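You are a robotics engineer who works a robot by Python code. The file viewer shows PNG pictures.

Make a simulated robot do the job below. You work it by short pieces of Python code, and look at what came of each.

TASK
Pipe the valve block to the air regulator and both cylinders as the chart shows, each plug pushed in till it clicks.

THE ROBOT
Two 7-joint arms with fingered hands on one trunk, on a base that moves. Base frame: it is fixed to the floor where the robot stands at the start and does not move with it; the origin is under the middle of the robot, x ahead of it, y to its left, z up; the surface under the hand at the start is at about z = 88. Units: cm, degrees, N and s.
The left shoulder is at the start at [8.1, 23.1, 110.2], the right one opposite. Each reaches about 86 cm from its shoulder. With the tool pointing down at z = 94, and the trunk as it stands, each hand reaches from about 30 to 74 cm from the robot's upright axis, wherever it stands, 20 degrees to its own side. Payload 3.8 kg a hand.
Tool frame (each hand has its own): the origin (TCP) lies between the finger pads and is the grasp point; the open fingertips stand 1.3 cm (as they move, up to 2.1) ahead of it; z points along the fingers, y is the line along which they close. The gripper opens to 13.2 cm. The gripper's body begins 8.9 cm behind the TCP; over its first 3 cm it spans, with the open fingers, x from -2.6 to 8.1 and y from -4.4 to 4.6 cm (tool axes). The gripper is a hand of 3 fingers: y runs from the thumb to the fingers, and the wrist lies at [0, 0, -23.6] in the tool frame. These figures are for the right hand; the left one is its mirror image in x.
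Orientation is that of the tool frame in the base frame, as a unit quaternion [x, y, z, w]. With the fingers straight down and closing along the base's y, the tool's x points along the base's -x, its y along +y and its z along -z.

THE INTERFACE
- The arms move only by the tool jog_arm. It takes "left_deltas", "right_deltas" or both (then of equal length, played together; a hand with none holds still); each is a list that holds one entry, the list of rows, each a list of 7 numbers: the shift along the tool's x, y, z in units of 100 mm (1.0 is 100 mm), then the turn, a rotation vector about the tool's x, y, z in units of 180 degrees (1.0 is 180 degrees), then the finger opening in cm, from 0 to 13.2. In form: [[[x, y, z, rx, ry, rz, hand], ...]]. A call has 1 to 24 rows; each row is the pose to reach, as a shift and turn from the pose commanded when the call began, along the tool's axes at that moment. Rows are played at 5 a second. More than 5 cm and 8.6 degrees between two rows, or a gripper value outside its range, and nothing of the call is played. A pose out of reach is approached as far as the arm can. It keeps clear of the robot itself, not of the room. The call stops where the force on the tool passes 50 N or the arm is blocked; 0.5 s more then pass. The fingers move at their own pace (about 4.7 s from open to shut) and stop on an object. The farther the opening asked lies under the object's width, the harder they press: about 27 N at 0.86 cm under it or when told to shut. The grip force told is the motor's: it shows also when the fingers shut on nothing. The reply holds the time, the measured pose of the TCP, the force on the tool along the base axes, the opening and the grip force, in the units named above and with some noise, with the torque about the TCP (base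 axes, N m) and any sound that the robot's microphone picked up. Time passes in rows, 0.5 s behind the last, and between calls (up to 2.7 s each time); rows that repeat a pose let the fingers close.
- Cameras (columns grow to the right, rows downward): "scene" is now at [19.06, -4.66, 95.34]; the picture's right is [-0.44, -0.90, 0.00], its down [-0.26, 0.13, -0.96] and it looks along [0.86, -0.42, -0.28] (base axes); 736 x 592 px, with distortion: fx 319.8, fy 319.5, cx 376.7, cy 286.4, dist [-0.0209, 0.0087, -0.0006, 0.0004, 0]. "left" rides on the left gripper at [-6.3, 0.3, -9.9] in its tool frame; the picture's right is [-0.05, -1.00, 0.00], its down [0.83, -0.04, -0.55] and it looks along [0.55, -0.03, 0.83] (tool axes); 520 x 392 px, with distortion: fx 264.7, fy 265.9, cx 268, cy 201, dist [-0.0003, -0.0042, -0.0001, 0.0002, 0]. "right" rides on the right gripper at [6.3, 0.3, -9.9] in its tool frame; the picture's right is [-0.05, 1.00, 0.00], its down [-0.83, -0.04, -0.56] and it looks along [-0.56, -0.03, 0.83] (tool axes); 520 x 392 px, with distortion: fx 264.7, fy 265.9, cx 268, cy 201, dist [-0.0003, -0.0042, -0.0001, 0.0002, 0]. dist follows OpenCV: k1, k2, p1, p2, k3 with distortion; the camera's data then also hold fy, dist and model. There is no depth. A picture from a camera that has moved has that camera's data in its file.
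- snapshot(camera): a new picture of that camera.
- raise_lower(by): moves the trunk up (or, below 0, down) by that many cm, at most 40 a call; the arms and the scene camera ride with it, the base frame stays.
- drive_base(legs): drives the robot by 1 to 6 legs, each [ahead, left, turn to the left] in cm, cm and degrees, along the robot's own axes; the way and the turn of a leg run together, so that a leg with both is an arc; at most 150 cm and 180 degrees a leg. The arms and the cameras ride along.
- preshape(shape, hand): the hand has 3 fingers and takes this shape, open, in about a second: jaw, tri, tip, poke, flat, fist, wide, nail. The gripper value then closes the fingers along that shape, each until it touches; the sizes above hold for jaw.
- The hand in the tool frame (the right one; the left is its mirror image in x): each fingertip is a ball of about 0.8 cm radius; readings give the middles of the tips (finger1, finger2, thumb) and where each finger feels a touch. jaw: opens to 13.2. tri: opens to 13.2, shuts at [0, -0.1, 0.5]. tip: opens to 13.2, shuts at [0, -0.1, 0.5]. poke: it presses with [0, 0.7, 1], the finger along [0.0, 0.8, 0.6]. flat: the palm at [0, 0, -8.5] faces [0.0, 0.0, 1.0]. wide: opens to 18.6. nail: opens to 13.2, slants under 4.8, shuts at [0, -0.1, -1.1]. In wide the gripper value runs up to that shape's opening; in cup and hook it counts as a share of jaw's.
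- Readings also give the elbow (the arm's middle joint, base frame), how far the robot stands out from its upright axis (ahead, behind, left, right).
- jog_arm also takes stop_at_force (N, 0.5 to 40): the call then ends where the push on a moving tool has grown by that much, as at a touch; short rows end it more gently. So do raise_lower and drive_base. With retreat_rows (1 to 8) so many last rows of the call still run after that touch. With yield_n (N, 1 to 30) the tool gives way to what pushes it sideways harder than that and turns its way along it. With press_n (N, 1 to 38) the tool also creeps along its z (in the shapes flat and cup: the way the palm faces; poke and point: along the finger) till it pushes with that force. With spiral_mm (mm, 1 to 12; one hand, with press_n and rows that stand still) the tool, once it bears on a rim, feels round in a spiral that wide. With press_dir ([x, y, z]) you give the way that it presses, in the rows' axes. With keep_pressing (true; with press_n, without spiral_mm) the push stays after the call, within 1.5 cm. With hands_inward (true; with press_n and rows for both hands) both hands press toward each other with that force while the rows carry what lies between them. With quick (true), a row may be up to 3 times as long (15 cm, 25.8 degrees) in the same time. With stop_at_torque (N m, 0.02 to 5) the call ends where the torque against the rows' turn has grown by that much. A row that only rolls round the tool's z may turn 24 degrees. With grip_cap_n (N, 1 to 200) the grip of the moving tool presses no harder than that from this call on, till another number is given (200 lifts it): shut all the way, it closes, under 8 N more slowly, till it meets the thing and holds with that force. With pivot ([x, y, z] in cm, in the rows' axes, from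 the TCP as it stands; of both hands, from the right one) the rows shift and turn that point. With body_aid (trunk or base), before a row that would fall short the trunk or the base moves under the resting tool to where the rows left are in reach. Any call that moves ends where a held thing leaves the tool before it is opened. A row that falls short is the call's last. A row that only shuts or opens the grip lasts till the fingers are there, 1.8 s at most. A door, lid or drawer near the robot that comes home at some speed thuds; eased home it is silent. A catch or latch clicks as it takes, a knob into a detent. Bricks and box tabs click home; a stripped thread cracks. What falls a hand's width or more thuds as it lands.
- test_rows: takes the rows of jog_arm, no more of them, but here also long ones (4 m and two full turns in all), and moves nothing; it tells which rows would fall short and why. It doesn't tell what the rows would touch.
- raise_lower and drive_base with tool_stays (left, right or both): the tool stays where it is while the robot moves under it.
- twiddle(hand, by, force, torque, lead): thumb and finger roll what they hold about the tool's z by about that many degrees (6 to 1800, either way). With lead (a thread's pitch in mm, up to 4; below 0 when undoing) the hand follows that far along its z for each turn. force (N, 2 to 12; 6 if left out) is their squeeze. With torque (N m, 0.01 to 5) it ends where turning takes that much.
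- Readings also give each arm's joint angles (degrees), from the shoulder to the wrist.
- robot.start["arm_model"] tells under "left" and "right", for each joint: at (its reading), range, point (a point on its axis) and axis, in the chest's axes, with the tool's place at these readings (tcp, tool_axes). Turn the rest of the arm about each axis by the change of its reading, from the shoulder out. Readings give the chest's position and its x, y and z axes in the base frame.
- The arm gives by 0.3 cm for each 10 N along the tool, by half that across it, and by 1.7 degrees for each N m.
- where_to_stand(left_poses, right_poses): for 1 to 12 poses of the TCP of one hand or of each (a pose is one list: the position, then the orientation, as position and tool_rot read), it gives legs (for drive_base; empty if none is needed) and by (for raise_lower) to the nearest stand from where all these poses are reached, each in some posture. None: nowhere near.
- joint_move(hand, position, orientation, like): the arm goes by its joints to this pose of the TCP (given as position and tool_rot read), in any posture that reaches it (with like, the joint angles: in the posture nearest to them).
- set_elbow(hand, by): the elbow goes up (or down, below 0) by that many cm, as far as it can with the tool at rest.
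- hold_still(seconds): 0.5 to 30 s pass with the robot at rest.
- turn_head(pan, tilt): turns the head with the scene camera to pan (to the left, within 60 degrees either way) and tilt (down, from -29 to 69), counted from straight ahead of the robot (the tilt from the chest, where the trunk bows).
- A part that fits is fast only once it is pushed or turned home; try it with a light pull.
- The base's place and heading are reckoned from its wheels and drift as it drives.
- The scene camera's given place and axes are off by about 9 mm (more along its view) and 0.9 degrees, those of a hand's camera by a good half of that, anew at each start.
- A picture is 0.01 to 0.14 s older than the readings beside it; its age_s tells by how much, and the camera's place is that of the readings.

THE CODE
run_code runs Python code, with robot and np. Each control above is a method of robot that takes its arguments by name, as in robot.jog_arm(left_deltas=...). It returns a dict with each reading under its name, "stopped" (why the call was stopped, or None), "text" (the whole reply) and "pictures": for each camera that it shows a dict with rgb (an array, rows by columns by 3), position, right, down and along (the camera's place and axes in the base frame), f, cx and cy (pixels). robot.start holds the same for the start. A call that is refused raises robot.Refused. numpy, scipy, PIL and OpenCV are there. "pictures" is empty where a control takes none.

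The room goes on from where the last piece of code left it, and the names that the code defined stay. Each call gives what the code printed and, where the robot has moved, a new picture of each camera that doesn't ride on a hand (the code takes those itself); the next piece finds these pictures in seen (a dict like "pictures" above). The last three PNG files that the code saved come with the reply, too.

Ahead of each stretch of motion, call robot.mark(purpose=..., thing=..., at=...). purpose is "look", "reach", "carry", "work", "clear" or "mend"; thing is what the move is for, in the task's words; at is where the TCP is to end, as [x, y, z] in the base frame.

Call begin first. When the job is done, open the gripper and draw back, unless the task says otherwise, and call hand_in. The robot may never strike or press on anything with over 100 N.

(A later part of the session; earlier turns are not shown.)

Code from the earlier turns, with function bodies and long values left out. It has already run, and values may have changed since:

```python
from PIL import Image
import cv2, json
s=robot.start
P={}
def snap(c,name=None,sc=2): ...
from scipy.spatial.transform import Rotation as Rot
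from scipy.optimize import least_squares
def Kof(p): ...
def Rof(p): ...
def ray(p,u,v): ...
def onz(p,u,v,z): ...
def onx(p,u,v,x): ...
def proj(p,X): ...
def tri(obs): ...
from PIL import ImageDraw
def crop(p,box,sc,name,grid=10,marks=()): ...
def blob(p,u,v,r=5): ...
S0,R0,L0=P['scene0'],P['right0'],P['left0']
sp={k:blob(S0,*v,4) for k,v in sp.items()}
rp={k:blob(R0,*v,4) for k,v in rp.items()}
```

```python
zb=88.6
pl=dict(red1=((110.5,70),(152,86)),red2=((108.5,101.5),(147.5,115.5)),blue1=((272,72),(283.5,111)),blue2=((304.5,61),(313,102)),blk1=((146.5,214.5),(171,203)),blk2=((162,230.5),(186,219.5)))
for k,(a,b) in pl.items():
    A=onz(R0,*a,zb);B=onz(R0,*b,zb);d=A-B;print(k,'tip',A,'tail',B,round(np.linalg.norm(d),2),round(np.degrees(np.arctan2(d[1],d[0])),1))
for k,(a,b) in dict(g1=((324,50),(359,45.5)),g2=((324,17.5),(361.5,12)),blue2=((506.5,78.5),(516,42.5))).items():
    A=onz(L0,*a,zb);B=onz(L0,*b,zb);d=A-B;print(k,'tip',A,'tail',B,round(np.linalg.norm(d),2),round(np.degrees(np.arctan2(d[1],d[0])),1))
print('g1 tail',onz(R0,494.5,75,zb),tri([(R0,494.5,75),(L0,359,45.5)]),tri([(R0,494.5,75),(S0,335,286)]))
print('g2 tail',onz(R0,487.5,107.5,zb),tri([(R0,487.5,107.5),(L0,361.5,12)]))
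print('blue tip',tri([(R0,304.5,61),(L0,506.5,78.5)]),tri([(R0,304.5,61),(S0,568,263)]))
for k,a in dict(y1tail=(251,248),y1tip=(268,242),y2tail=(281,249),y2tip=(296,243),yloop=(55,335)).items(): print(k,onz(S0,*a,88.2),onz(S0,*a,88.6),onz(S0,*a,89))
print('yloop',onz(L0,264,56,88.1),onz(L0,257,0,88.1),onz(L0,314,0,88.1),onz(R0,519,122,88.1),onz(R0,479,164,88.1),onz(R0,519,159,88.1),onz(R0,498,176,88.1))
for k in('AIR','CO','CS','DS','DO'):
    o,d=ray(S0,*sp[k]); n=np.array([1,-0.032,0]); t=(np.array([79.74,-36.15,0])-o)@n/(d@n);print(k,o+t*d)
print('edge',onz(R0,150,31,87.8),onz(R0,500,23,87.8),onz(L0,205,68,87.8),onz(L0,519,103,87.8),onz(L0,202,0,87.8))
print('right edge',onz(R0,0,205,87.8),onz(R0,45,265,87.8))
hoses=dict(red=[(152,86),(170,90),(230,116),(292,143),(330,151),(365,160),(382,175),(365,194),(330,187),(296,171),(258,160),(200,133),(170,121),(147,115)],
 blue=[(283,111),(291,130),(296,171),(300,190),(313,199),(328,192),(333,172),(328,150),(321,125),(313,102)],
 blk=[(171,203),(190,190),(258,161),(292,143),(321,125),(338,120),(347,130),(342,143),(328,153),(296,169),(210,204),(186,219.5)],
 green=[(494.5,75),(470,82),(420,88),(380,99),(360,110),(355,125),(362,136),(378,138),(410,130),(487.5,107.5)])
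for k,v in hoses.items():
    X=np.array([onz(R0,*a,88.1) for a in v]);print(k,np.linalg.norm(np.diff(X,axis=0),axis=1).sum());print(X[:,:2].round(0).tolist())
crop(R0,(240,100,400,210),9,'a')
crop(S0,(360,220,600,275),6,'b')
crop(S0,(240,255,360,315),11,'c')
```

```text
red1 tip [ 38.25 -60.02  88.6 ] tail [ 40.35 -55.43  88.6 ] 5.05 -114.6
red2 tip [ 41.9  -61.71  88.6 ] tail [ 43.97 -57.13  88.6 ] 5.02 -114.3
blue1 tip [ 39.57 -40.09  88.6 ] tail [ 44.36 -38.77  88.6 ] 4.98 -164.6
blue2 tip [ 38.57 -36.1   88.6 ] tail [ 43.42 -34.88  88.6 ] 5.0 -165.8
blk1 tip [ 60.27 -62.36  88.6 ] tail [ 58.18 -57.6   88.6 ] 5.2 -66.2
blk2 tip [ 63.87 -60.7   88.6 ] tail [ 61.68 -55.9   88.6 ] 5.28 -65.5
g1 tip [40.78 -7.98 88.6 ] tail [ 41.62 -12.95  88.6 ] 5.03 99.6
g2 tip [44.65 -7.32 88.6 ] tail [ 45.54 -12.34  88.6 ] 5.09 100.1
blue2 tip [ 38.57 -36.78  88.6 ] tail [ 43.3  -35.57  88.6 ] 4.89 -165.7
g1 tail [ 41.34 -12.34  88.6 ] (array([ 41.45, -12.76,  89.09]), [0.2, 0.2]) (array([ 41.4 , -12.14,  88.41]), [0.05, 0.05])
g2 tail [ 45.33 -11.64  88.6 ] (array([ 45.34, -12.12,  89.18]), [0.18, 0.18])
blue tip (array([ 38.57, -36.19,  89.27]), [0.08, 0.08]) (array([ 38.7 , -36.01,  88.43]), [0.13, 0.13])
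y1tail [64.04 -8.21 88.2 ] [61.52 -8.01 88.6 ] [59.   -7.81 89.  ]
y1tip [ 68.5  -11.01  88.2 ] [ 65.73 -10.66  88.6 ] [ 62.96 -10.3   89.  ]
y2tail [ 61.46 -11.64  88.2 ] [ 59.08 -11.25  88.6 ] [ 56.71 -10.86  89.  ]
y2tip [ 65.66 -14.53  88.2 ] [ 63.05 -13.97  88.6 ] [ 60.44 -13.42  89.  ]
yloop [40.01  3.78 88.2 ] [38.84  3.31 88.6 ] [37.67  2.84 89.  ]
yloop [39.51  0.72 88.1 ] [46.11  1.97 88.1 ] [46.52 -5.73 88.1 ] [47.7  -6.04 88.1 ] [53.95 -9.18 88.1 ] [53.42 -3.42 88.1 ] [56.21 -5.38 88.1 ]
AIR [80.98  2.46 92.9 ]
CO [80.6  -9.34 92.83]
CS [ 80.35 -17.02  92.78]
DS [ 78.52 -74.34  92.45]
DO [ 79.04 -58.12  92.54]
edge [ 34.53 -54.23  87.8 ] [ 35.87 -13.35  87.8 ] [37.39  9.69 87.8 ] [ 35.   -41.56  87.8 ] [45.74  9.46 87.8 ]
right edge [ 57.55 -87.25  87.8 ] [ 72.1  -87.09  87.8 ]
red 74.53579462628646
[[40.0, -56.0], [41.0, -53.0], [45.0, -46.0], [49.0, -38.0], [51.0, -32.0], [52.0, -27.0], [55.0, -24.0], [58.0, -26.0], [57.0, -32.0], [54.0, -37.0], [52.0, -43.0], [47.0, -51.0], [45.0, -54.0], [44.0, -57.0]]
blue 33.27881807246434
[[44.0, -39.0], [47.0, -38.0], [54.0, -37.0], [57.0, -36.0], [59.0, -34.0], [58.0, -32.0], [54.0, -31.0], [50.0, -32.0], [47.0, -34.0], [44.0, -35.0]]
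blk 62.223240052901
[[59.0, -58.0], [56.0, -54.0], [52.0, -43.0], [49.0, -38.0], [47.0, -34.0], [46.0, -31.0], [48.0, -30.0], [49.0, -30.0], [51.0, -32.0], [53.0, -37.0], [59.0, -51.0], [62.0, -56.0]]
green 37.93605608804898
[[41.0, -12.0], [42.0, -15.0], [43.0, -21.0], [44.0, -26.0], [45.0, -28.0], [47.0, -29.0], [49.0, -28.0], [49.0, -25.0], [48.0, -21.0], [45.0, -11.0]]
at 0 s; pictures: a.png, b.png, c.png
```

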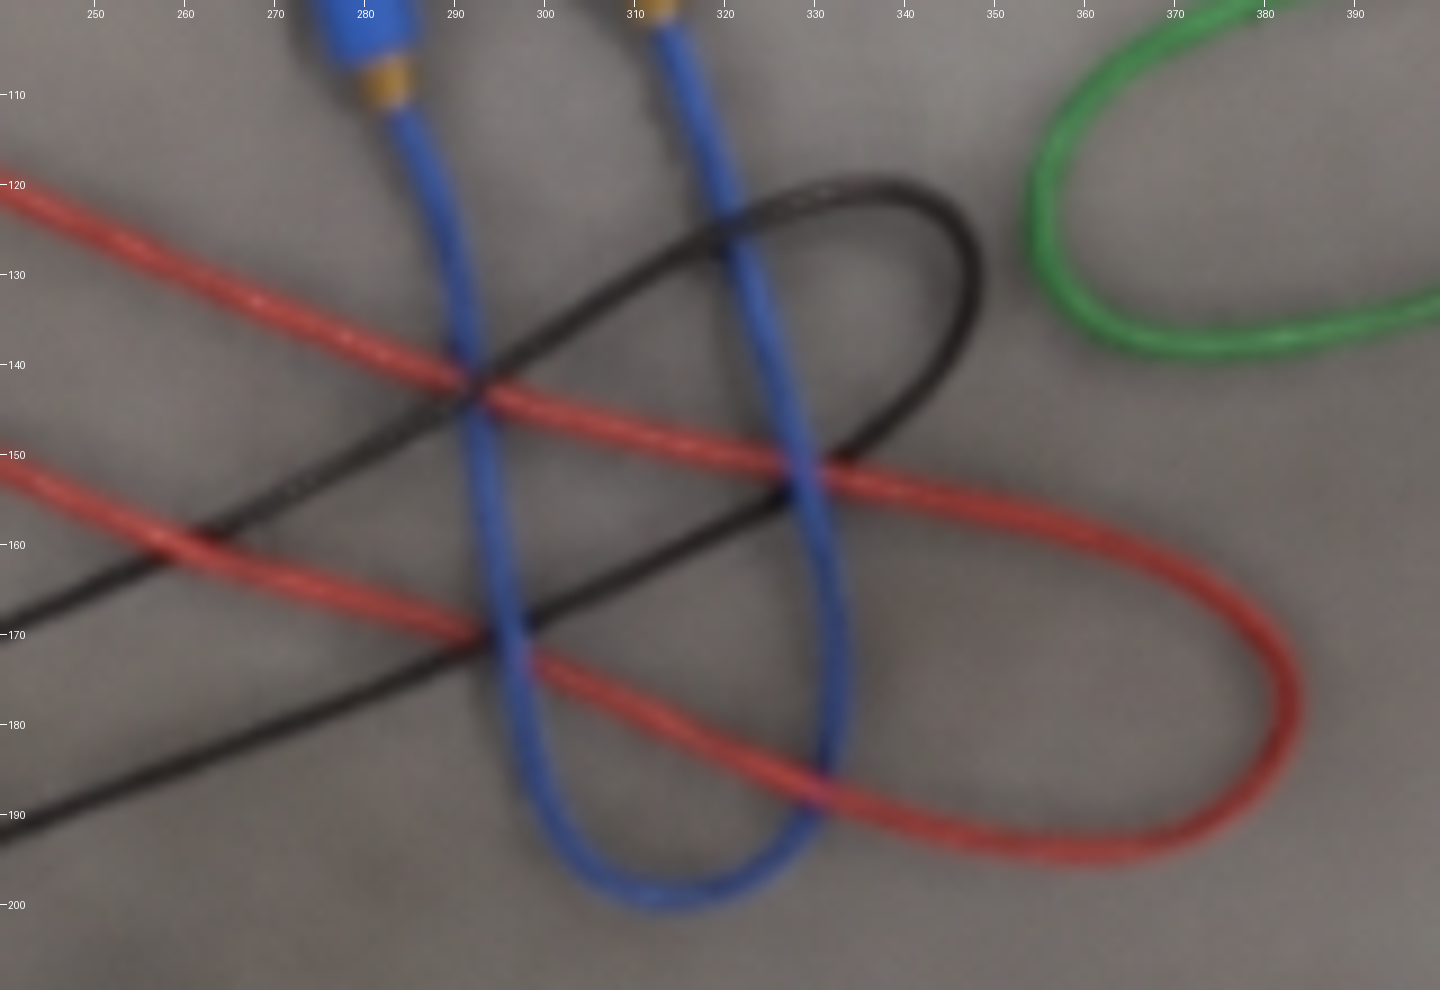

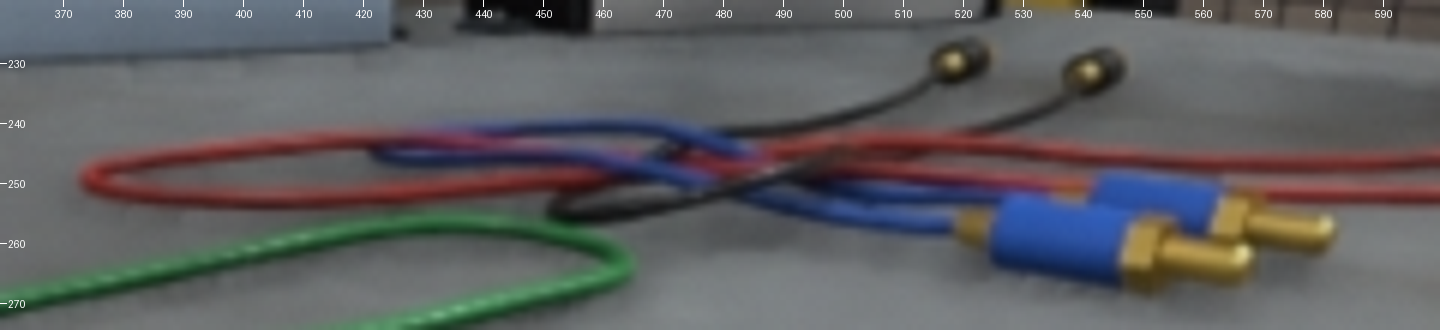

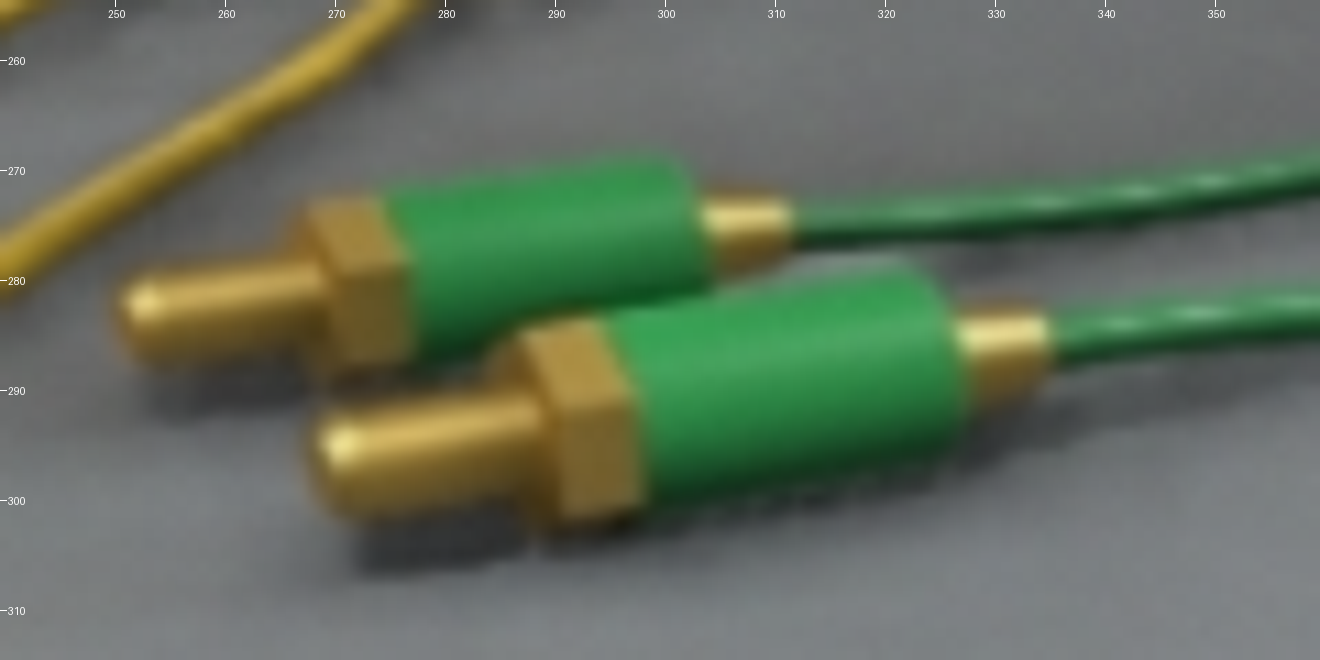

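```python
AM=robot.start['arm_model']
def fk_chest(h,q,pts=False):
    m=AM[h];R=np.eye(3);t=np.zeros(3);PP=[];AX=[]
    for i in range(7):
        a=np.array(m['axis'][i]);a=a/np.linalg.norm(a);p=np.array(m['point'][i])
        PP.append(R@p+t);AX.append(R@a)
        Ri=cv2.Rodrigues(a*np.radians(q[i]-m['at'][i]))[0]
        t=t+R@(p-Ri@p);R=R@Ri
    X=R@np.array(m['tcp'])+t;RR=R@np.array(m['tool_axes']).T
    return (X,RR,np.array(PP),np.array(AX)) if pts else (X,RR)
def chest(s): return np.array(s['chest position']),np.array(s['chest axes']).T
c0,C0=chest(robot.start)
for h in('left','right'):
    X,R=fk_chest(h,robot.start[h+'_joint angles']);print(c0+C0@X,Rot.from_matrix(C0@R).as_quat())
def ori(h,psi,tau=0):
    ps,ta=np.radians(psi),np.radians(tau);f=np.array([np.cos(ps),np.sin(ps),0]);Z=np.array([0,0,1.])
    z=-Z*np.cos(ta)+f*np.sin(ta);fw=f*np.cos(ta)+Z*np.sin(ta)
    x=-fw if h=='right' else fw
    return np.array([x,np.cross(z,x),z]).T
def ik(h,X,R,q0,c,C,it=60):
    lo,hi=np.array(AM[h]['range']).T;q=np.array(q0,float)
    Xc=C.T@(np.array(X)-c);Rc=C.T@R
    for k in range(it):
        x,r,PP,AX=fk_chest(h,q,True)
        e=np.r_[(Xc-x)/30,Rot.from_matrix(Rc@r.T).as_rotvec()]
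        J=np.vstack([np.cross(AX,x-PP).T/30,AX.T])
        Ji=J.T@np.linalg.inv(J@J.T+1e-3*np.eye(6))
        u=(q-(lo+hi)/2)/((hi-lo)/2)
        dq=Ji@e+(np.eye(7)-Ji@J)@(-0.3*u**5)*(k<it-10)
        dq*=min(1,0.3/np.abs(dq).max())
        q=np.clip(q+np.degrees(dq),lo,hi)
    return q,np.linalg.norm(e[:3])*30,np.degrees(np.linalg.norm(e[3:]))
PORT=dict(AIR=(80.98,2.46),CO=(80.6,-9.3),CS=(80.35,-17.2),V1=(80,-28.05),V2=(79.88,-32.1),VP=(79.74,-36.15),V3=(79.6,-40.2),V4=(79.47,-44.25),DO=(79.03,-58.4),DS=(78.5,-74.5))
qr=np.array(robot.start['right_joint angles']);ql=qr*np.array([1,1,-1,1,-1,1,-1])
print('mirror',fk_chest('left',ql)[0],fk_chest('left',qr)[0],fk_chest('right',qr)[0])
for base in[(8,-36),(12,-36),(8,-20),(8,0)]:
    c=c0+np.array([*base,0]);print(base)
    for k,v in PORT.items():
        print(' ',k,ik('right',[v[0]-2,v[1],93],ori('right',-2,7),qr,c,C0))
```

```text
[ 37.27   0.08 123.06] [-0.  1. -0.  0.]
[ 40.93 -40.55 114.71] [ 0.  1.  0. -0.]
mirror [27.86 35.87 27.36] [30.26 40.54 22.15] [ 30.27 -40.53  22.14]
(8, -36)
  AIR (array([-40.18, 147.  ,  75.95,  65.65, -67.21,  65.99, 172.  ]), np.float64(67.59854914498905), np.float64(60.080426915547875))
  CO (array([-43.45, 147.  ,  79.08,  63.86, -68.15,  70.25, 170.59]), np.float64(57.06063660995118), np.float64(58.77399863883561))
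  CS (array([-44.78, 147.  ,  79.17,  62.93, -68.19,  72.2 , 163.14]), np.float64(50.20688827322206), np.float64(52.056148590678575))
  V1 (array([-46.54, 147.  ,  78.79,  61.25, -68.02,  74.32, 152.35]), np.float64(41.058866507073525), np.float64(42.83635689123807))
  V2 (array([-47.18, 147.  ,  78.49,  60.42, -67.86,  74.97, 148.12]), np.float64(37.76355274683656), np.float64(39.443597514006846))
  VP (array([-47.81, 147.  ,  78.1 ,  59.49, -67.63,  75.53, 143.79]), np.float64(34.524918587245466), np.float64(36.083212185685454))
  V3 (array([-48.43, 147.  ,  77.6 ,  58.4 , -67.32,  76.04, 139.34]), np.float64(31.378790930359393), np.float64(32.789004368845305))
  V4 (array([-49.05, 147.  ,  77.  ,  57.09, -66.9 ,  76.48, 134.73]), np.float64(28.358352308116753), np.float64(29.59647307447797))
  DO (array([-51.26, 147.  ,  73.81,  49.98, -64.17,  77.79, 117.2 ]), np.float64(19.21098359292864), np.float64(19.758427408575788))
  DS (array([-54.64, 147.  ,  64.74,  31.9 , -54.05,  80.01,  92.29]), np.float64(14.640195920637266), np.float64(14.39322872525984))
(12, -36)
  AIR (array([-38.  , 147.  ,  74.93,  70.15, -66.67,  64.37, 172.  ]), np.float64(64.76190602281966), np.float64(56.5114351358387))
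  CO (array([-41.88, 147.  ,  79.02,  68.84, -68.23,  69.43, 172.  ]), np.float64(53.957655152311496), np.float64(55.6685126541705))
  CS (array([-43.4 , 147.  ,  79.41,  68.38, -68.43,  71.53, 166.57]), np.float64(46.83549161777271), np.float64(50.118319444299125))
  V1 (array([-45.2 , 147.  ,  79.14,  67.66, -68.58,  73.74, 156.24]), np.float64(37.251821750271105), np.float64(40.33547587888627))
  V2 (array([-45.84, 147.  ,  78.88,  67.25, -68.56,  74.39, 152.18]), np.float64(33.756011203827455), np.float64(36.677594998059085))
  VP (array([-46.46, 147.  ,  78.51,  66.79, -68.48,  74.96, 148.04]), np.float64(30.292490927737077), np.float64(33.017902391067054))
  V3 (array([-47.06, 147.  ,  78.05,  66.23, -68.35,  75.43, 143.77]), np.float64(26.891179532951462), np.float64(29.384362878655356))
  V4 (array([-47.63, 147.  ,  77.48,  65.49, -68.13,  75.84, 139.37]), np.float64(23.578526349818766), np.float64(25.806600726553107))
  DO (array([-48.89, 147.  ,  73.23,  61.19, -65.52,  76.24, 122.54]), np.float64(13.0068727172897), np.float64(14.278768811164984))
  DS (array([-48.94, 147.  ,  61.05,  48.83, -55.31,  75.72,  98.66]), np.float64(5.557719584257368), np.float64(6.01359273625821))
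(8, -20)
  AIR (array([-44.33, 147.  ,  79.13,  62.72, -68.15,  71.42, 166.22]), np.float64(53.79676880013995), np.float64(55.418278828323004))
  CO (array([-46.26, 147.  ,  78.89,  60.95, -68.02,  73.91, 154.69]), np.float64(43.82881065756904), np.float64(45.47888836826651))
  CS (array([-47.51, 147.  ,  78.33,  59.31, -67.7 ,  75.19, 146.46]), np.float64(37.410983079658834), np.float64(38.902911685817635))
  V1 (array([-49.19, 147.  ,  76.95,  56.08, -66.76,  76.55, 134.39]), np.float64(29.15172361196392), np.float64(30.25855102514106))
  V2 (array([-49.82, 147.  ,  76.22,  54.43, -66.18,  76.96, 129.6 ]), np.float64(26.32448147003359), np.float64(27.250795076767258))
  VP (array([-50.44, 147.  ,  75.36,  52.49, -65.45,  77.34, 124.64]), np.float64(23.65401095964504), np.float64(24.39439496034482))
  V3 (array([-51.09, 147.  ,  74.33,  50.14, -64.5 ,  77.71, 119.47]), np.float64(21.213998229260763), np.float64(21.762384188058807))
  V4 (array([-51.79, 147.  ,  73.1 ,  47.23, -63.27,  78.11, 114.02]), np.float64(19.087862312634794), np.float64(19.439649798512143))
  DO (array([-52.66, 147.  ,  63.13,  36.14, -54.52,  78.5 ,  94.08]), np.float64(17.537425308064428), np.float64(17.431554465310445))
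  DS (array([-66.  , 147.  ,  27.93,   2.  ,  -8.49,  85.77,  63.31]), np.float64(12.939678306311647), np.float64(10.464947037289786))
(8, 0)
  AIR (array([-47.77, 147.  ,  78.22,  58.13, -67.54,  75.33, 145.48]), np.float64(37.825024565411304), np.float64(39.10832063868715))
  CO (array([-49.59, 147.  ,  76.64,  54.27, -66.37,  76.78, 132.24]), np.float64(29.07226825522333), np.float64(29.95467775602725))
  CS (array([-50.85, 147.  ,  74.97,  50.35, -64.91,  77.58, 122.55]), np.float64(23.943009225151464), np.float64(24.480535227053632))
  V1 (array([-52.83, 147.  ,  71.47,  41.9 , -61.24,  78.78, 107.72]), np.float64(18.650487780664864), np.float64(18.674746495451647))
  V2 (array([-53.78, 147.  ,  69.53,  37.24, -58.96,  79.44, 101.49]), np.float64(17.567435881461886), np.float64(17.381554986177964))
  VP (array([-53.33, 147.  ,  65.69,  35.7 , -56.22,  79.06,  96.48]), np.float64(18.431253602449377), np.float64(18.20534693710263))
  V3 (array([-51.56, 147.  ,  57.82,  34.03, -50.33,  77.9 ,  90.82]), np.float64(19.53928196228755), np.float64(19.1631705464407))
  V4 (array([-66.  , 147.  ,  54.7 ,   2.  , -31.75,  97.97,  68.44]), np.float64(23.32111598917039), np.float64(17.773974538509986))
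  DO (array([-66.  , 147.  ,  25.6 ,   2.  ,  -3.06,  84.04,  58.73]), np.float64(11.940246004875274), np.float64(10.92991021868012))
  DS (array([-53.65, 143.75,  17.22,  26.43,  -0.62,  65.58,  45.43]), np.float64(13.090047110615311), np.float64(15.55552300117921))
at 0 s; pictures: none, as the robot has not moved
```

```python
def ik(h,X,R,q0,c,C,w=0.01,mid=0.02):
    lo,hi=np.array(AM[h]['range']).T;q0=np.clip(np.array(q0,float),lo+.1,hi-.1)
    Xc=C.T@(np.array(X)-c);Rc=C.T@R
    def f(q):
        x,r=fk_chest(h,q);u=(q-(lo+hi)/2)/((hi-lo)/2)
        return np.r_[(x-Xc)/30,cv2.Rodrigues(r@Rc.T)[0].ravel(),w*np.radians(q-q0),mid*u**3]
    def jac(q):
        x,r,PP,AX=fk_chest(h,q,True);u=(q-(lo+hi)/2)/((hi-lo)/2)
        return np.vstack([np.cross(AX,x-PP).T/30*np.pi/180,AX.T*np.pi/180,w*np.pi/180*np.eye(7),np.diag(mid*3*u**2/((hi-lo)/2))])
    s=least_squares(f,q0,jac,bounds=(lo,hi),max_nfev=60)
    return s.x.round(1),round(float(np.linalg.norm(s.fun[:3])*30),1),round(float(np.degrees(np.linalg.norm(s.fun[3:6]))),1)
qn=np.array([100,60,-30,50,-50,90,30.])
for base in[(0,0),(8,-36),(12,-36),(10,-20),(10,0)]:
    c=c0+np.array([*base,0]);print(base)
    for k,v in PORT.items():
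        if k in('V2','V3','CO'):continue
        print(' ',k,ik('right',[v[0]-2,v[1],93],ori('right',-2,7),qn,c,C0,w=0.001),ik('left',[v[0]-2,v[1],93],ori('left',-2,7),qn,c,C0,w=0.001))
def pose(X,R): return [float(a) for a in np.r_[X,Rot.from_matrix(R).as_quat()]]
r=robot.where_to_stand(right_poses=[pose([PORT[k][0]-2,PORT[k][1],93],ori('right',-2,7)) for k in('VP','DS')],left_poses=[pose([PORT[k][0]-2,PORT[k][1],93],ori('left',-2,7)) for k in('AIR','V2')]);print(r.get('text'))
r=robot.where_to_stand(right_poses=[pose([PORT[k][0]-2,PORT[k][1],93],ori('right',-2,7)) for k in('CO','V2')]);print(r.get('text'))
```

```text
(0, 0)
  AIR (array([125.5,  11.3, -85.6,  11.2, -81.4,  78.5, 118.7]), 6.4, 9.5) (array([124.4,  15.1, -83.7,  11.2, -82.8,  80. , 110.9]), 5.4, 8.0)
  CS (array([121.8,  26.5, -84.3,  11.4, -82.1,  83.5, 103.2]), 3.2, 4.8) (array([127.9,   1.4, -86. ,  11.1, -80.8,  72.7, 124.9]), 10.2, 14.7)
  V1 (array([119.5,  35.5, -83.4,  11.5, -82.4,  84. ,  94. ]), 2.9, 4.4) (array([129.3,  -5. , -86.6,  11.1, -80.5,  67.2, 131.6]), 14.1, 19.6)
  VP (array([117.5,  42.1, -81.4,  11.4, -83.7,  83.5,  87.2]), 3.4, 5.1) (array([130.1,  -9.1, -85.9,  11. , -81.4,  62.9, 136. ]), 17.5, 23.7)
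  V4 (array([115.3,  48.4, -78.8,  11.3, -85.3,  82.1,  80.5]), 4.5, 6.7) (array([131.2, -12.9, -88.9,  11. , -78.6,  58.1, 140. ]), 21.4, 27.7)
  DO (array([111.4,  58.3, -77.8,  11.1, -84.5,  77.3,  70. ]), 7.7, 11.3) (array([131.6, -18.5, -82.9,  11. , -85.9,  51.2, 146.3]), 29.3, 34.7)
  DS (array([105.9,  67.5, -75.6,  11.1, -83.6,  69.5,  60.2]), 13.1, 18.5) (array([133.4, -23. , -89. ,  11.7, -80.3,  42.8, 152.5]), 39.8, 41.7)
(8, -36)
  AIR (array([132.5, -12.9, -86.2,  11.1, -80. ,  66.4, 144. ]), 15.3, 21.2) (array([117.4,  52.8, -86.7,  26.3, -77.5,  87.1,  87.1]), 0.0, 0.1)
  CS (array([130.2,  -2.6, -85.7,  11.2, -80.1,  79. , 133.2]), 6.5, 9.7) (array([123. ,  44.3, -90.1,  45.8, -76.5,  84.1, 115.4]), 0.0, 0.0)
  V1 (array([128.3,   4.8, -84.5,  11.5, -81.2,  84.9, 125.9]), 2.8, 4.2) (array([125.4,  29.5, -89.7,  35.6, -76.4,  85.4, 120.5]), 0.0, 0.0)
  VP (array([126.6,  12. , -84.4,  13.5, -81.4,  88.2, 120.6]), 0.5, 0.8) (array([126.6,  11.9, -84.1,  13.5, -81.3,  88. , 116.7]), 0.5, 0.8)
  V4 (array([125.8,  31.4, -90.8,  39.7, -76. ,  84.9, 126.6]), 0.0, 0.0) (array([128.4,   4.6, -84.2,  11.6, -81.1,  85.1, 122.3]), 2.5, 3.8)
  DO (array([122.5,  51.4, -90.4,  53.9, -77. ,  83.4, 120.3]), 0.0, 0.0) (array([131.2,  -5.2, -87.5,  11.2, -77.5,  77.6, 132. ]), 7.1, 10.5)
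  DS (array([117.7,  62.9, -88.3,  46.3, -77. ,  84.7, 100.8]), 0.0, 0.0) (array([133. , -13.9, -83.7,  11.1, -81.7,  68. , 141.1]), 14.0, 19.7)
(12, -36)
  AIR (array([133.7, -14.6, -84.9,  11.1, -80.3,  69.2, 145.9]), 13.4, 19.0) (array([117.4,  67.2, -87.9,  54. , -77.1,  84. , 100.2]), 0.0, 0.0)
  CS (array([131.2,  -4.2, -84.7,  11.3, -80.3,  82.4, 135.1]), 4.5, 6.8) (array([123.7,  53.3, -90.4,  65.1, -77.3,  82.2, 125.6]), 0.0, 0.0)
  V1 (array([129.1,   4.1, -84.4,  13.2, -80.7,  88.4, 128.5]), 0.6, 0.9) (array([127. ,  39.5, -91.7,  58.4, -75.7,  82.1, 132.9]), 0.0, 0.0)
  VP (array([128.9,  26.2, -92.3,  45.7, -74.3,  83.7, 137.8]), 0.0, 0.0) (array([128.6,  26. , -91.6,  45.5, -74.6,  83.7, 133.9]), 0.0, 0.0)
  V4 (array([127.5,  40.6, -92.5,  60.7, -75.5,  81.9, 138.1]), 0.0, 0.0) (array([129.2,   4.5, -84.5,  14.5, -80.2,  88.4, 125.4]), 0.4, 0.6)
  DO (array([122.9,  59.4, -90.1,  70.8, -78.1,  82.1, 129.1]), 0.0, 0.0) (array([132. ,  -6.9, -82.9,  11.3, -81.5,  81.3, 134. ]), 5.2, 7.7)
  DS (array([117.1,  72.9, -87.2,  64.9, -78.3,  83.4, 109.3]), 0.0, 0.0) (array([134.6, -15.7, -86.3,  11.1, -77.9,  70.4, 143. ]), 12.2, 17.5)
(10, -20)
  AIR (array([131.2,  -5.4, -85.8,  11.2, -79.7,  78. , 136.2]), 7.2, 10.7) (array([122.3,  51.8, -90. ,  54.2, -76.9,  83.3, 116.2]), 0.0, 0.0)
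  CS (array([127.5,   9.3, -84.6,  13.9, -81. ,  88.4, 123.7]), 0.5, 0.7) (array([126.9,  24.8, -90. ,  36. , -75.9,  85.3, 125.8]), 0.0, 0.0)
  V1 (array([126.5,  35.1, -91.8,  48.5, -75.4,  83.5, 131.5]), 0.0, 0.0) (array([128.6,   4.4, -83.8,  11.9, -81.3,  86.5, 122.9]), 1.6, 2.5)
  VP (array([124.6,  47.2, -91.3,  57.9, -76.6,  82.7, 128.6]), 0.0, 0.0) (array([130.3,  -1.7, -84.3,  11.4, -80.7,  82.6, 128.6]), 4.2, 6.2)
  V4 (array([122.2,  56.6, -90.1,  61.2, -77.5,  82.8, 122.2]), 0.0, 0.0) (array([131.4,  -7. , -82.3,  11.2, -82.6,  78.3, 133.9]), 7.1, 10.5)
  DO (array([117.6,  67. , -88.1,  54.2, -77.5,  84. , 104.6]), 0.0, 0.0) (array([133.5, -14.5, -83.8,  11.1, -81.2,  69.1, 141.8]), 13.3, 18.8)
  DS (array([112.9,  60.9, -82.5,  12.8, -79.6,  88.3,  69.4]), 0.8, 1.1) (array([135.3, -21.2, -87.3,  11. , -78. ,  58.1, 149. ]), 22.0, 28.4)
(10, 0)
  AIR (array([127.4,   9.3, -84.3,  12.9, -81.4,  88.1, 122.7]), 0.7, 1.1) (array([126.6,  21.5, -88.8,  29.3, -76.9,  86.4, 122.6]), 0.0, 0.0)
  CS (array([124.2,  47.2, -91.1,  55.6, -76.6,  83. , 126.3]), 0.0, 0.0) (array([130.3,  -2.2, -84.5,  11.3, -80.6,  81.5, 129. ]), 4.8, 7.2)
  V1 (array([120.9,  58.8, -89.6,  58. , -77.5,  83.3, 116.8]), 0.0, 0.0) (array([131.8,  -8.9, -82.5,  11.2, -82.6,  75.4, 135.9]), 9.0, 13.1)
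  VP (array([118.4,  64.4, -88.5,  53.4, -77.4,  84. , 106.5]), 0.0, 0.0) (array([133. , -13.2, -83.9,  11.1, -81.2,  70.1, 140.3]), 12.5, 17.8)
  V4 (array([115.9,  66. , -87.6,  41.5, -76.7,  85.3,  92.8]), 0.0, 0.0) (array([134. , -16.9, -85.2,  11.1, -80. ,  64.7, 144.3]), 16.5, 22.7)
  DO (array([111. ,  62.8, -75.9,  11.7, -85.1,  86.7,  66.2]), 2.3, 3.4) (array([135.3, -22.4, -87.3,  11. , -78.4,  55.3, 150.2]), 24.6, 30.9)
  DS (array([104.8,  72.3, -72.3,  11.1, -85. ,  77.8,  55.4]), 8.1, 12.0) (array([136.5, -23. , -89.9,  17. , -76.8,  45.5, 157.6]), 35.4, 39.0)
legs: [[22.5, -30.0, 0.0]]
by: 10.0
legs: [[15.0, -15.0, 0.0], [0.0, 0.0, 30.0]]
by: 0.0
at 0 s; pictures: scene
```

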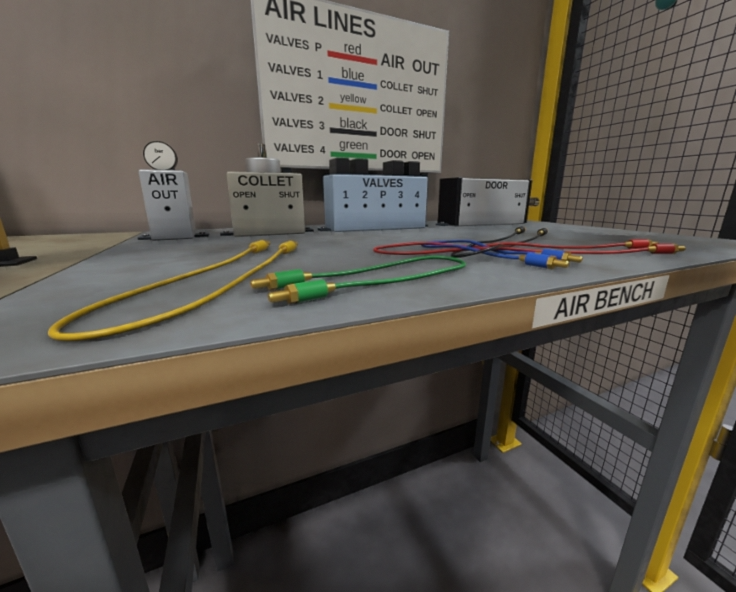

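```python
for i in range(3):
    r=robot.snapshot(camera='right');print(list(r.keys()),r['pictures']['right']['position'].tolist(),r['pictures']['right']['along'].tolist())
print(r['text'])
def snapavg(c,n=6):
    ps=[robot.snapshot(camera=c)['pictures'][c] for i in range(n)]
    p=dict(ps[-1]);p['rgb']=np.mean([q['rgb'] for q in ps],0).round().astype(np.uint8)
    for k in('position','right','down','along'):p[k]=np.mean([q[k] for q in ps],0)
    return p
P['r0']=snapavg('right');P['s0']=snapavg('scene')
crop(P['r0'],(240,100,400,210),9,'a')
robot.mark(purpose='look',thing='room left of the air regulator',at=[40.8,-40.5,114.7])
r=robot.turn_head(pan=5,tilt=0);print(r['text'])
```

```text
['stopped', 'text', 'taken', 'pictures'] [34.61, -40.31, 124.72] [0.5536, -0.03, -0.8323]
['stopped', 'text', 'taken', 'pictures'] [34.61, -40.31, 124.72] [0.5536, -0.03, -0.8323]
['stopped', 'text', 'taken', 'pictures'] [34.61, -40.31, 124.72] [0.5536, -0.03, -0.8323]
taken
time: 1.4
left_position: [37.23, 0.12, 122.93]
left_tool_rot: [-0.001, 1.0, -0.001, 0.0]
left_wrist_force: [-0.5, -0.5, 1.0]
left_moment: [0.01, -0.01, -0.01]
left_finger_gap: 13.17
left_grasp_force: 0.0
left_shape: jaw
left_fingertips: [[-1.24, 7.41, 0.46], [1.22, 7.36, 0.48], [0.0, -7.55, 0.39]]
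left_joint angles: [155.7, 42.7, -68.5, 77.8, -50.2, 115.2, -7.1]
left_elbow: [31.66, 25.57, 132.11]
right_position: [40.84, -40.49, 114.68]
right_tool_rot: [0.001, 1.0, 0.0, 0.001]
right_wrist_force: [-0.1, 0.0, -0.3]
right_moment: [0.0, 0.01, 0.01]
right_finger_gap: 13.19
right_grasp_force: 0.1
right_shape: jaw
right_fingertips: [[1.2, 7.36, 0.54], [-1.17, 7.41, 0.45], [0.06, -7.5, 0.45]]
right_joint angles: [20.7, 130.4, 26.8, 86.3, -50.8, 107.1, 110.1]
right_elbow: [13.82, -47.63, 127.64]
trunk travel left (down, up): [-38.2, 10.0]
robot x, y, heading: [-0.06, -0.16, -0.1]
stands out: [45.9, 28.0, 32.8, 55.5]
chest position: [4.01, -0.02, 108.13]
chest axes: [[0.8983, 0.0, -0.4394], [0.0, 1.0, 0.0], [0.4394, 0.0, 0.8983]]
head pan, tilt: [5.1, -0.1]
at 1 s; pictures: scene, a.png
```

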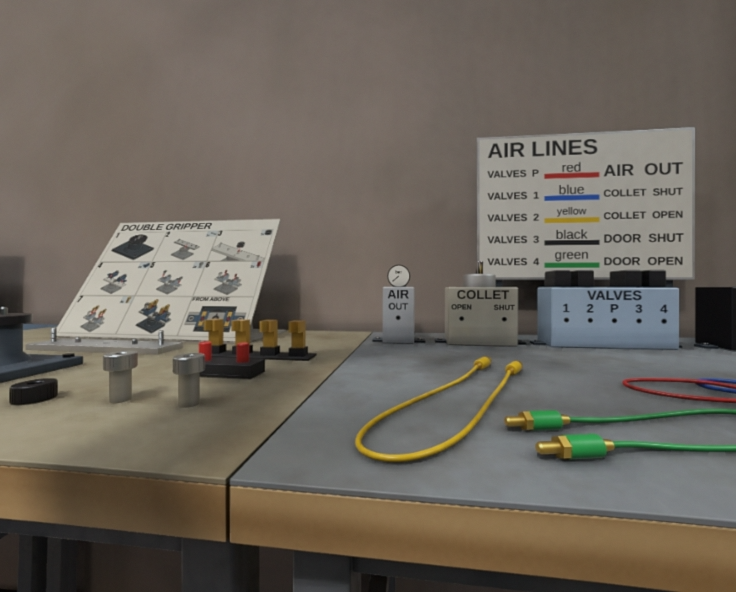

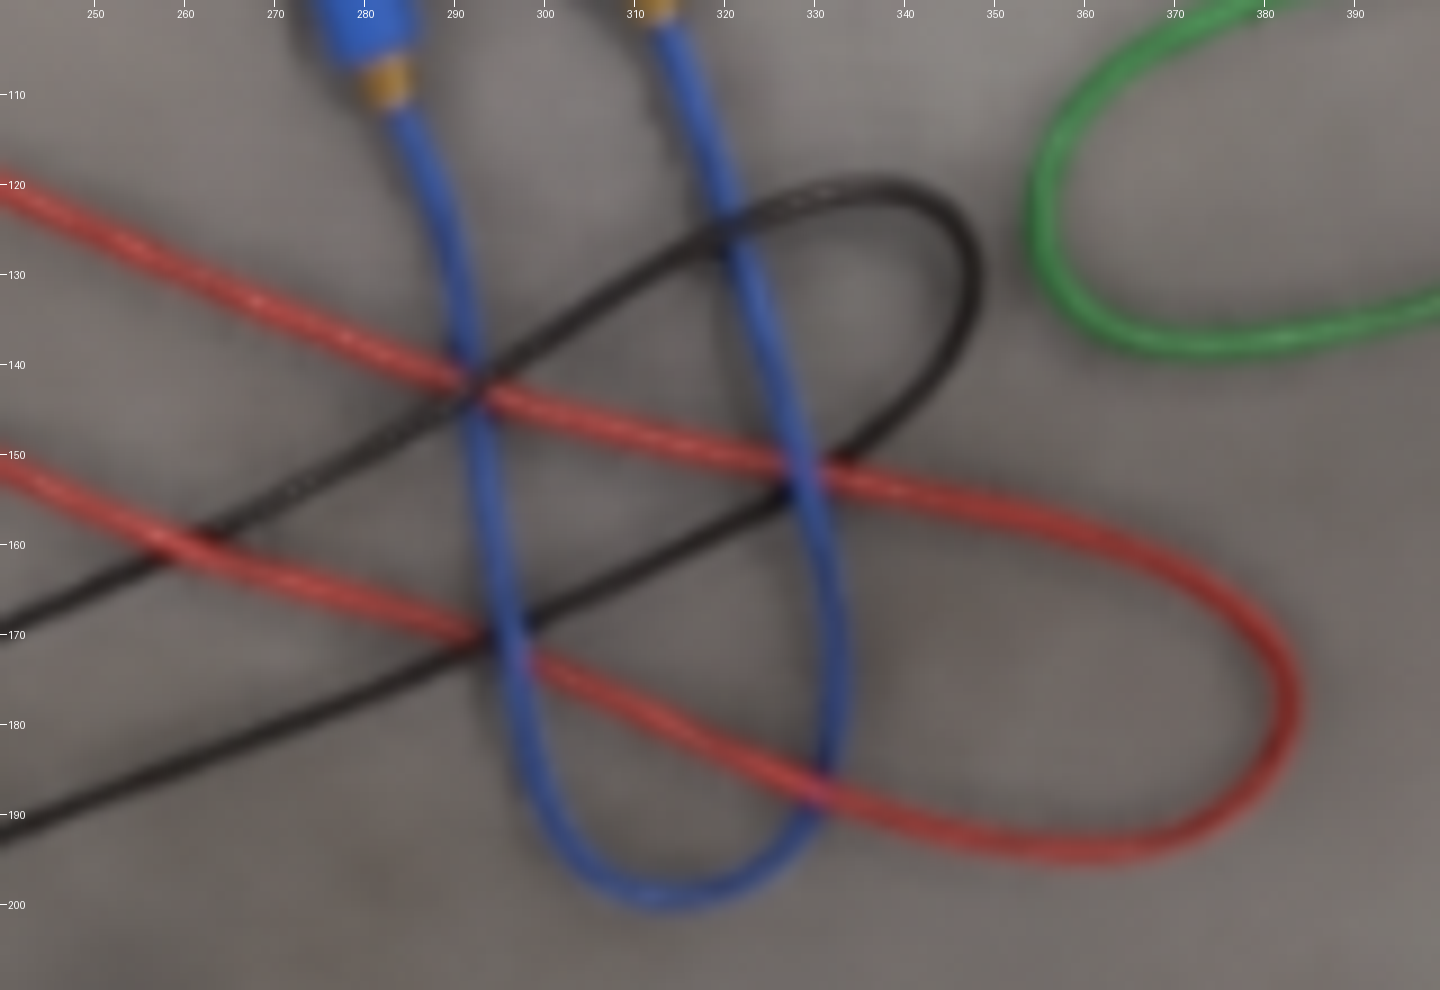

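```python
P['s1']=snapavg('scene')
cA=c0+np.array([13,5,0])
qf=np.array([120,60,-85,70,103,-85,-30.])
qu=np.array([120,60,-85,70,-77,85,150.])
for n,X,ps in[('above',(59,-14,108),-33),('y1',(62.6,-8.8,89),-33),('blue',(42.5,-37,89),-165),('red',(41.5,-57.5,89),-114),('blk',(60.5,-58,89),-66),('green',(43,-10.5,89),100),('AIR',(79,2.5,93),-2),('V4',(77.5,-44.3,93),-2)]:
    a=qf.copy();a[6]=np.clip(-50-ps,-170,170);b=qu.copy();b[6]=(130-ps+180)%360-180
    print(n,ik('right',X,ori('right',ps,6),a,cA,C0,w=0.001),ik('right',X,ori('right',ps,6),b,cA,C0,w=0.001))
    q=ik('right',X,ori('right',ps,6),a,cA,C0,w=0.001)[0];print('   elbow',cA+C0@fk_chest('right',q,True)[2][3])
```

```text
above (array([ 140.2,   74.2,  -80.4,  106.4,  114.6, -101.4,    7.2]), 0.0, 0.0) (array([ 170. ,   69.5, -123.3,  102.9,  -51.8,   83.9,  172. ]), 0.9, 2.3)
   elbow [ 42.54 -37.92 124.53]
y1 (array([120.7,  62.8, -86. , 109.9,  95.4, -83. ,  15.9]), 0.0, 0.0) (array([ 162.7,   43.2, -147. ,  106.7,  -44.1,   43.4,  172. ]), 0.4, 1.5)
   elbow [ 48.71 -34.66 116.37]
blue (array([ 79.4, 127.7, -62.7, 133.9, 109.5, -74.9, 103.8]), 0.0, 0.0) (array([ 75.7, 128.3, -59.7, 133.8, -69.7,  73.6, -76.7]), 0.0, 0.0)
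   elbow [ 19.02 -47.68 122.3 ]
red (array([ 84.5, 133.7, -83.6, 105.2, 108.3, -69.8,  15. ]), 0.0, 0.0) (array([  89.7,  133.5,  -86.6,  105.3,  -73.7,   71.9, -164.2]), 0.0, 0.0)
   elbow [ 15.45 -47.16 122.32]
blk (array([ 83.4, 103.1, -65.5,  73.3, 100.3, -81.2, -30.7]), 0.0, 0.0) (array([ 155.8,  105.2, -147. ,   99.2,  -96.6,   68.6, -172. ]), 6.3, 17.6)
   elbow [ 30.38 -49.12 114.71]
green (array([  73.6,   54.9,  -24.9,  144. ,   97.8, -115. ,  -92.4]), 0.8, 1.3) (array([ 73.6,  54.9, -24.9, 144. , -82.2, 115. ,  87.6]), 0.9, 1.3)
   elbow [ 44.89 -38.2   97.06]
AIR (array([124.2,  29. , -81.5,  47.3,  96.4, -88.7, -42.8]), 0.0, 0.0) (array([128.5,  29.2, -92.8,  47.3, -73.3,  84. , 136.2]), 0.0, 0.0)
   elbow [ 53.55 -16.48 114.47]
V4 (array([110.4,  72.1, -77.7,  43.9,  97.7, -88.9, -90.9]), 0.0, 0.0) (array([114.5,  72.5, -87.7,  44. , -75.9,  86.1,  88.6]), 0.0, 0.0)
   elbow [ 45.59 -39.78 113.58]
at 1 s; pictures: none, as the robot has not moved
```

```python
ST=dict(robot.start)
def upd(r,show=True):
    for k,v in r.items():
        if k not in('pictures',):ST[k]=v
    global LAST;LAST=r
    if show:
        known=('left_','right_position','right_tool_rot','right_wrist_force','right_moment','right_finger_gap','right_grasp_force','right_shape','right_elbow','trunk travel','stands out','chest','head pan','robot x','time','text','pictures','stopped','right_joint','right_fingertips')
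        print('t',r.get('time'),'stop:',r['stopped'],'| pos',r['right_position'],'F',r['right_wrist_force'],'M',r['right_moment'],'gap',r['right_finger_gap'],r['right_grasp_force'],'q',r['right_joint angles'],{k:v for k,v in r.items() if not k.startswith(known)})
    return r
def cur(h='right'): return np.array(ST[h+'_position'],float),Rot.from_quat(ST[h+'_tool_rot']).as_matrix()
TILT=6
robot.mark(purpose='reach',thing='yellow hose plug',at=[45,-19,108])
R=ori('right',-33,TILT)
try:
    r=upd(robot.joint_move(hand='right',position=[45,-19,108],orientation=[float(a) for a in Rot.from_matrix(R).as_quat()],like=[135,72,-80,106,110,-101,7]))
    print(r['text'])
except robot.Refused as e: print('refused',e)
P['r1']=snapavg('right');P['s2']=snapavg('scene')
def show(p,name,sc=2):
    im=Image.fromarray(p['rgb']); im.resize((im.width*sc,im.height*sc),Image.LANCZOS).save(name+'.png')
show(P['r1'],'a')
```

```text
t 7.2 stop: None | pos [45.09, -19.05, 108.05] F [-0.2, 0.1, -1.6] M [-0.01, 0.0, 0.01] gap 13.2 0.1 q [135.5, 74.3, -73.4, 108.2, 113.7, -104.4, 9.9] {}
time: 7.2
left_position: [37.21, 0.11, 122.93]
left_tool_rot: [-0.001, 1.0, -0.001, 0.0]
left_wrist_force: [1.1, -0.8, -0.1]
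left_moment: [0.0, -0.02, 0.01]
left_finger_gap: 13.17
left_grasp_force: 0.1
left_shape: jaw
left_fingertips: [[-1.24, 7.41, 0.46], [1.22, 7.36, 0.48], [0.0, -7.55, 0.39]]
left_joint angles: [155.6, 42.7, -68.5, 77.8, -50.2, 115.1, -7.1]
left_elbow: [31.67, 25.68, 132.05]
right_position: [45.09, -19.05, 108.05]
right_tool_rot: [0.284, 0.957, -0.016, 0.051]
right_wrist_force: [-0.2, 0.1, -1.6]
right_moment: [-0.01, 0.0, 0.01]
right_finger_gap: 13.2
right_grasp_force: 0.1
right_shape: jaw
right_fingertips: [[1.2, 7.36, 0.54], [-1.17, 7.41, 0.45], [0.06, -7.5, 0.45]]
right_joint angles: [135.5, 74.3, -73.4, 108.2, 113.7, -104.4, 9.9]
right_elbow: [30.17, -43.34, 123.67]
trunk travel left (down, up): [-38.2, 10.0]
robot x, y, heading: [-0.06, -0.16, -0.1]
stands out: [51.3, 28.0, 32.8, 49.6]
chest position: [4.0, -0.02, 108.17]
chest axes: [[0.8986, 0.0, -0.4388], [0.0, 1.0, 0.0], [0.4388, 0.0, 0.8986]]
head pan, tilt: [5.1, -0.1]
at 7 s; pictures: scene, a.png
```

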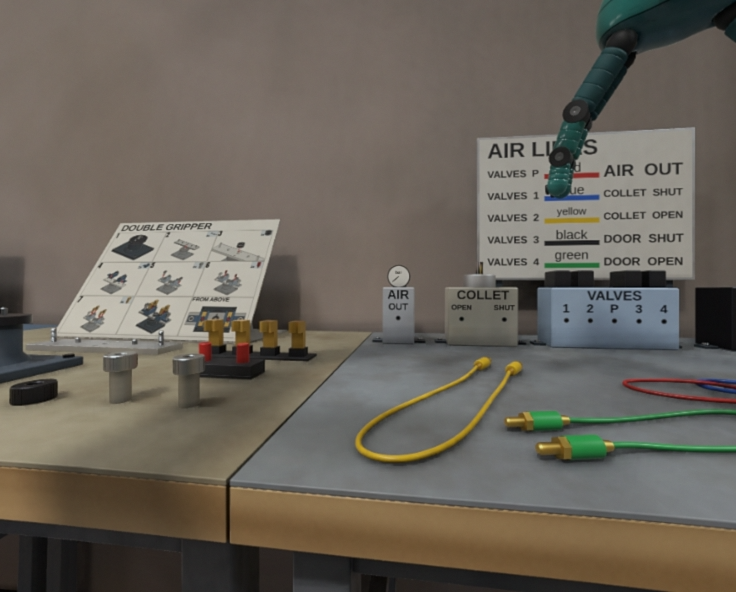

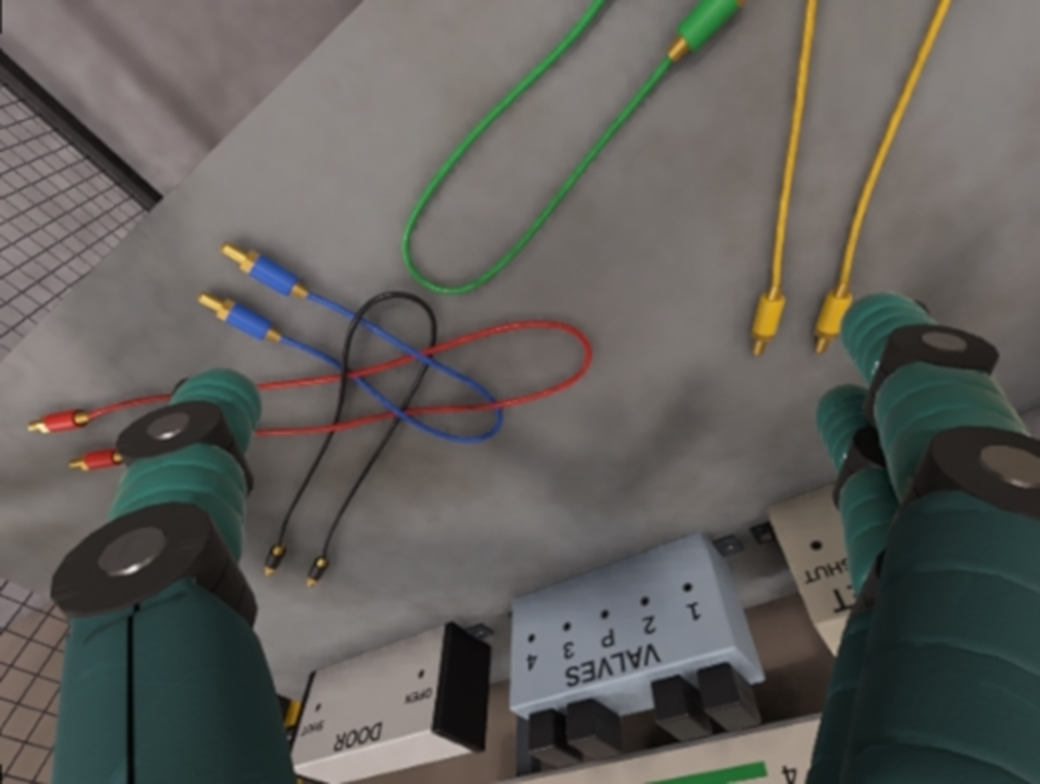

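```python
def camtool(p,X,R): return R.T@(p['position']-X),R.T@Rof(p)
np.set_printoptions(precision=3)
P['r0']['tcp']=(np.array(robot.start['right_position']),Rot.from_quat(robot.start['right_tool_rot']).as_matrix());P['r1']['tcp']=cur()
print(camtool(P['r0'],*P['r0']['tcp']));print(camtool(P['r1'],*cur()))
crop(P['r1'],(150,135,310,230),9,'b')
robot.mark(purpose='reach',thing='yellow hose plug',at=[58,-14,108])
r=upd(robot.drive_base(legs=[[13,5,0]]));print(r['robot x, y, heading'])
r=upd(robot.turn_head(pan=-25,tilt=6))
def look(n,scene=True):
    p=snapavg('right');p['tcp']=cur();p['tips']=np.array(ST['right_fingertips']);P['r'+n]=p
    if scene:P['s'+n]=snapavg('scene');P['s'+n]['tcp']=cur()
    return p
p=look('2');show(p,'a');print(camtool(p,*cur()))
```

```text
(array([  6.21 ,   0.168, -10.052]), array([[-0.052, -0.832, -0.552],
       [ 0.999, -0.043, -0.029],
       [ 0.   , -0.553,  0.833]]))
(array([ 6.377,  0.29 , -9.868]), array([[-0.052, -0.83 , -0.555],
       [ 0.999, -0.043, -0.029],
       [ 0.   , -0.556,  0.831]]))
t 13.0 stop: stopped in leg 1: the robot was blocked (the scanner: something stands in the base's way); the commanded pose is now the measured one | pos [57.14, -14.01, 108.07] F [0.4, 0.4, -1.1] M [0.01, 0.0, 0.0] gap 13.2 0.1 q [135.5, 74.3, -73.4, 108.2, 113.7, -104.4, 10.0] {'stops so far': 1}
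[11.86, 5.09, 0.3]
t 14.4 stop: None | pos [57.14, -14.01, 108.07] F [0.1, 0.0, 0.6] M [-0.01, -0.01, 0.02] gap 13.2 0.1 q [135.5, 74.3, -73.4, 108.2, 113.7, -104.4, 10.0] {'stops so far': 1}
(array([ 6.214,  0.122, -9.791]), array([[-0.051, -0.83 , -0.555],
       [ 0.999, -0.041, -0.03 ],
       [ 0.003, -0.556,  0.831]]))
at 14 s; pictures: scene, b.png, a.png
```

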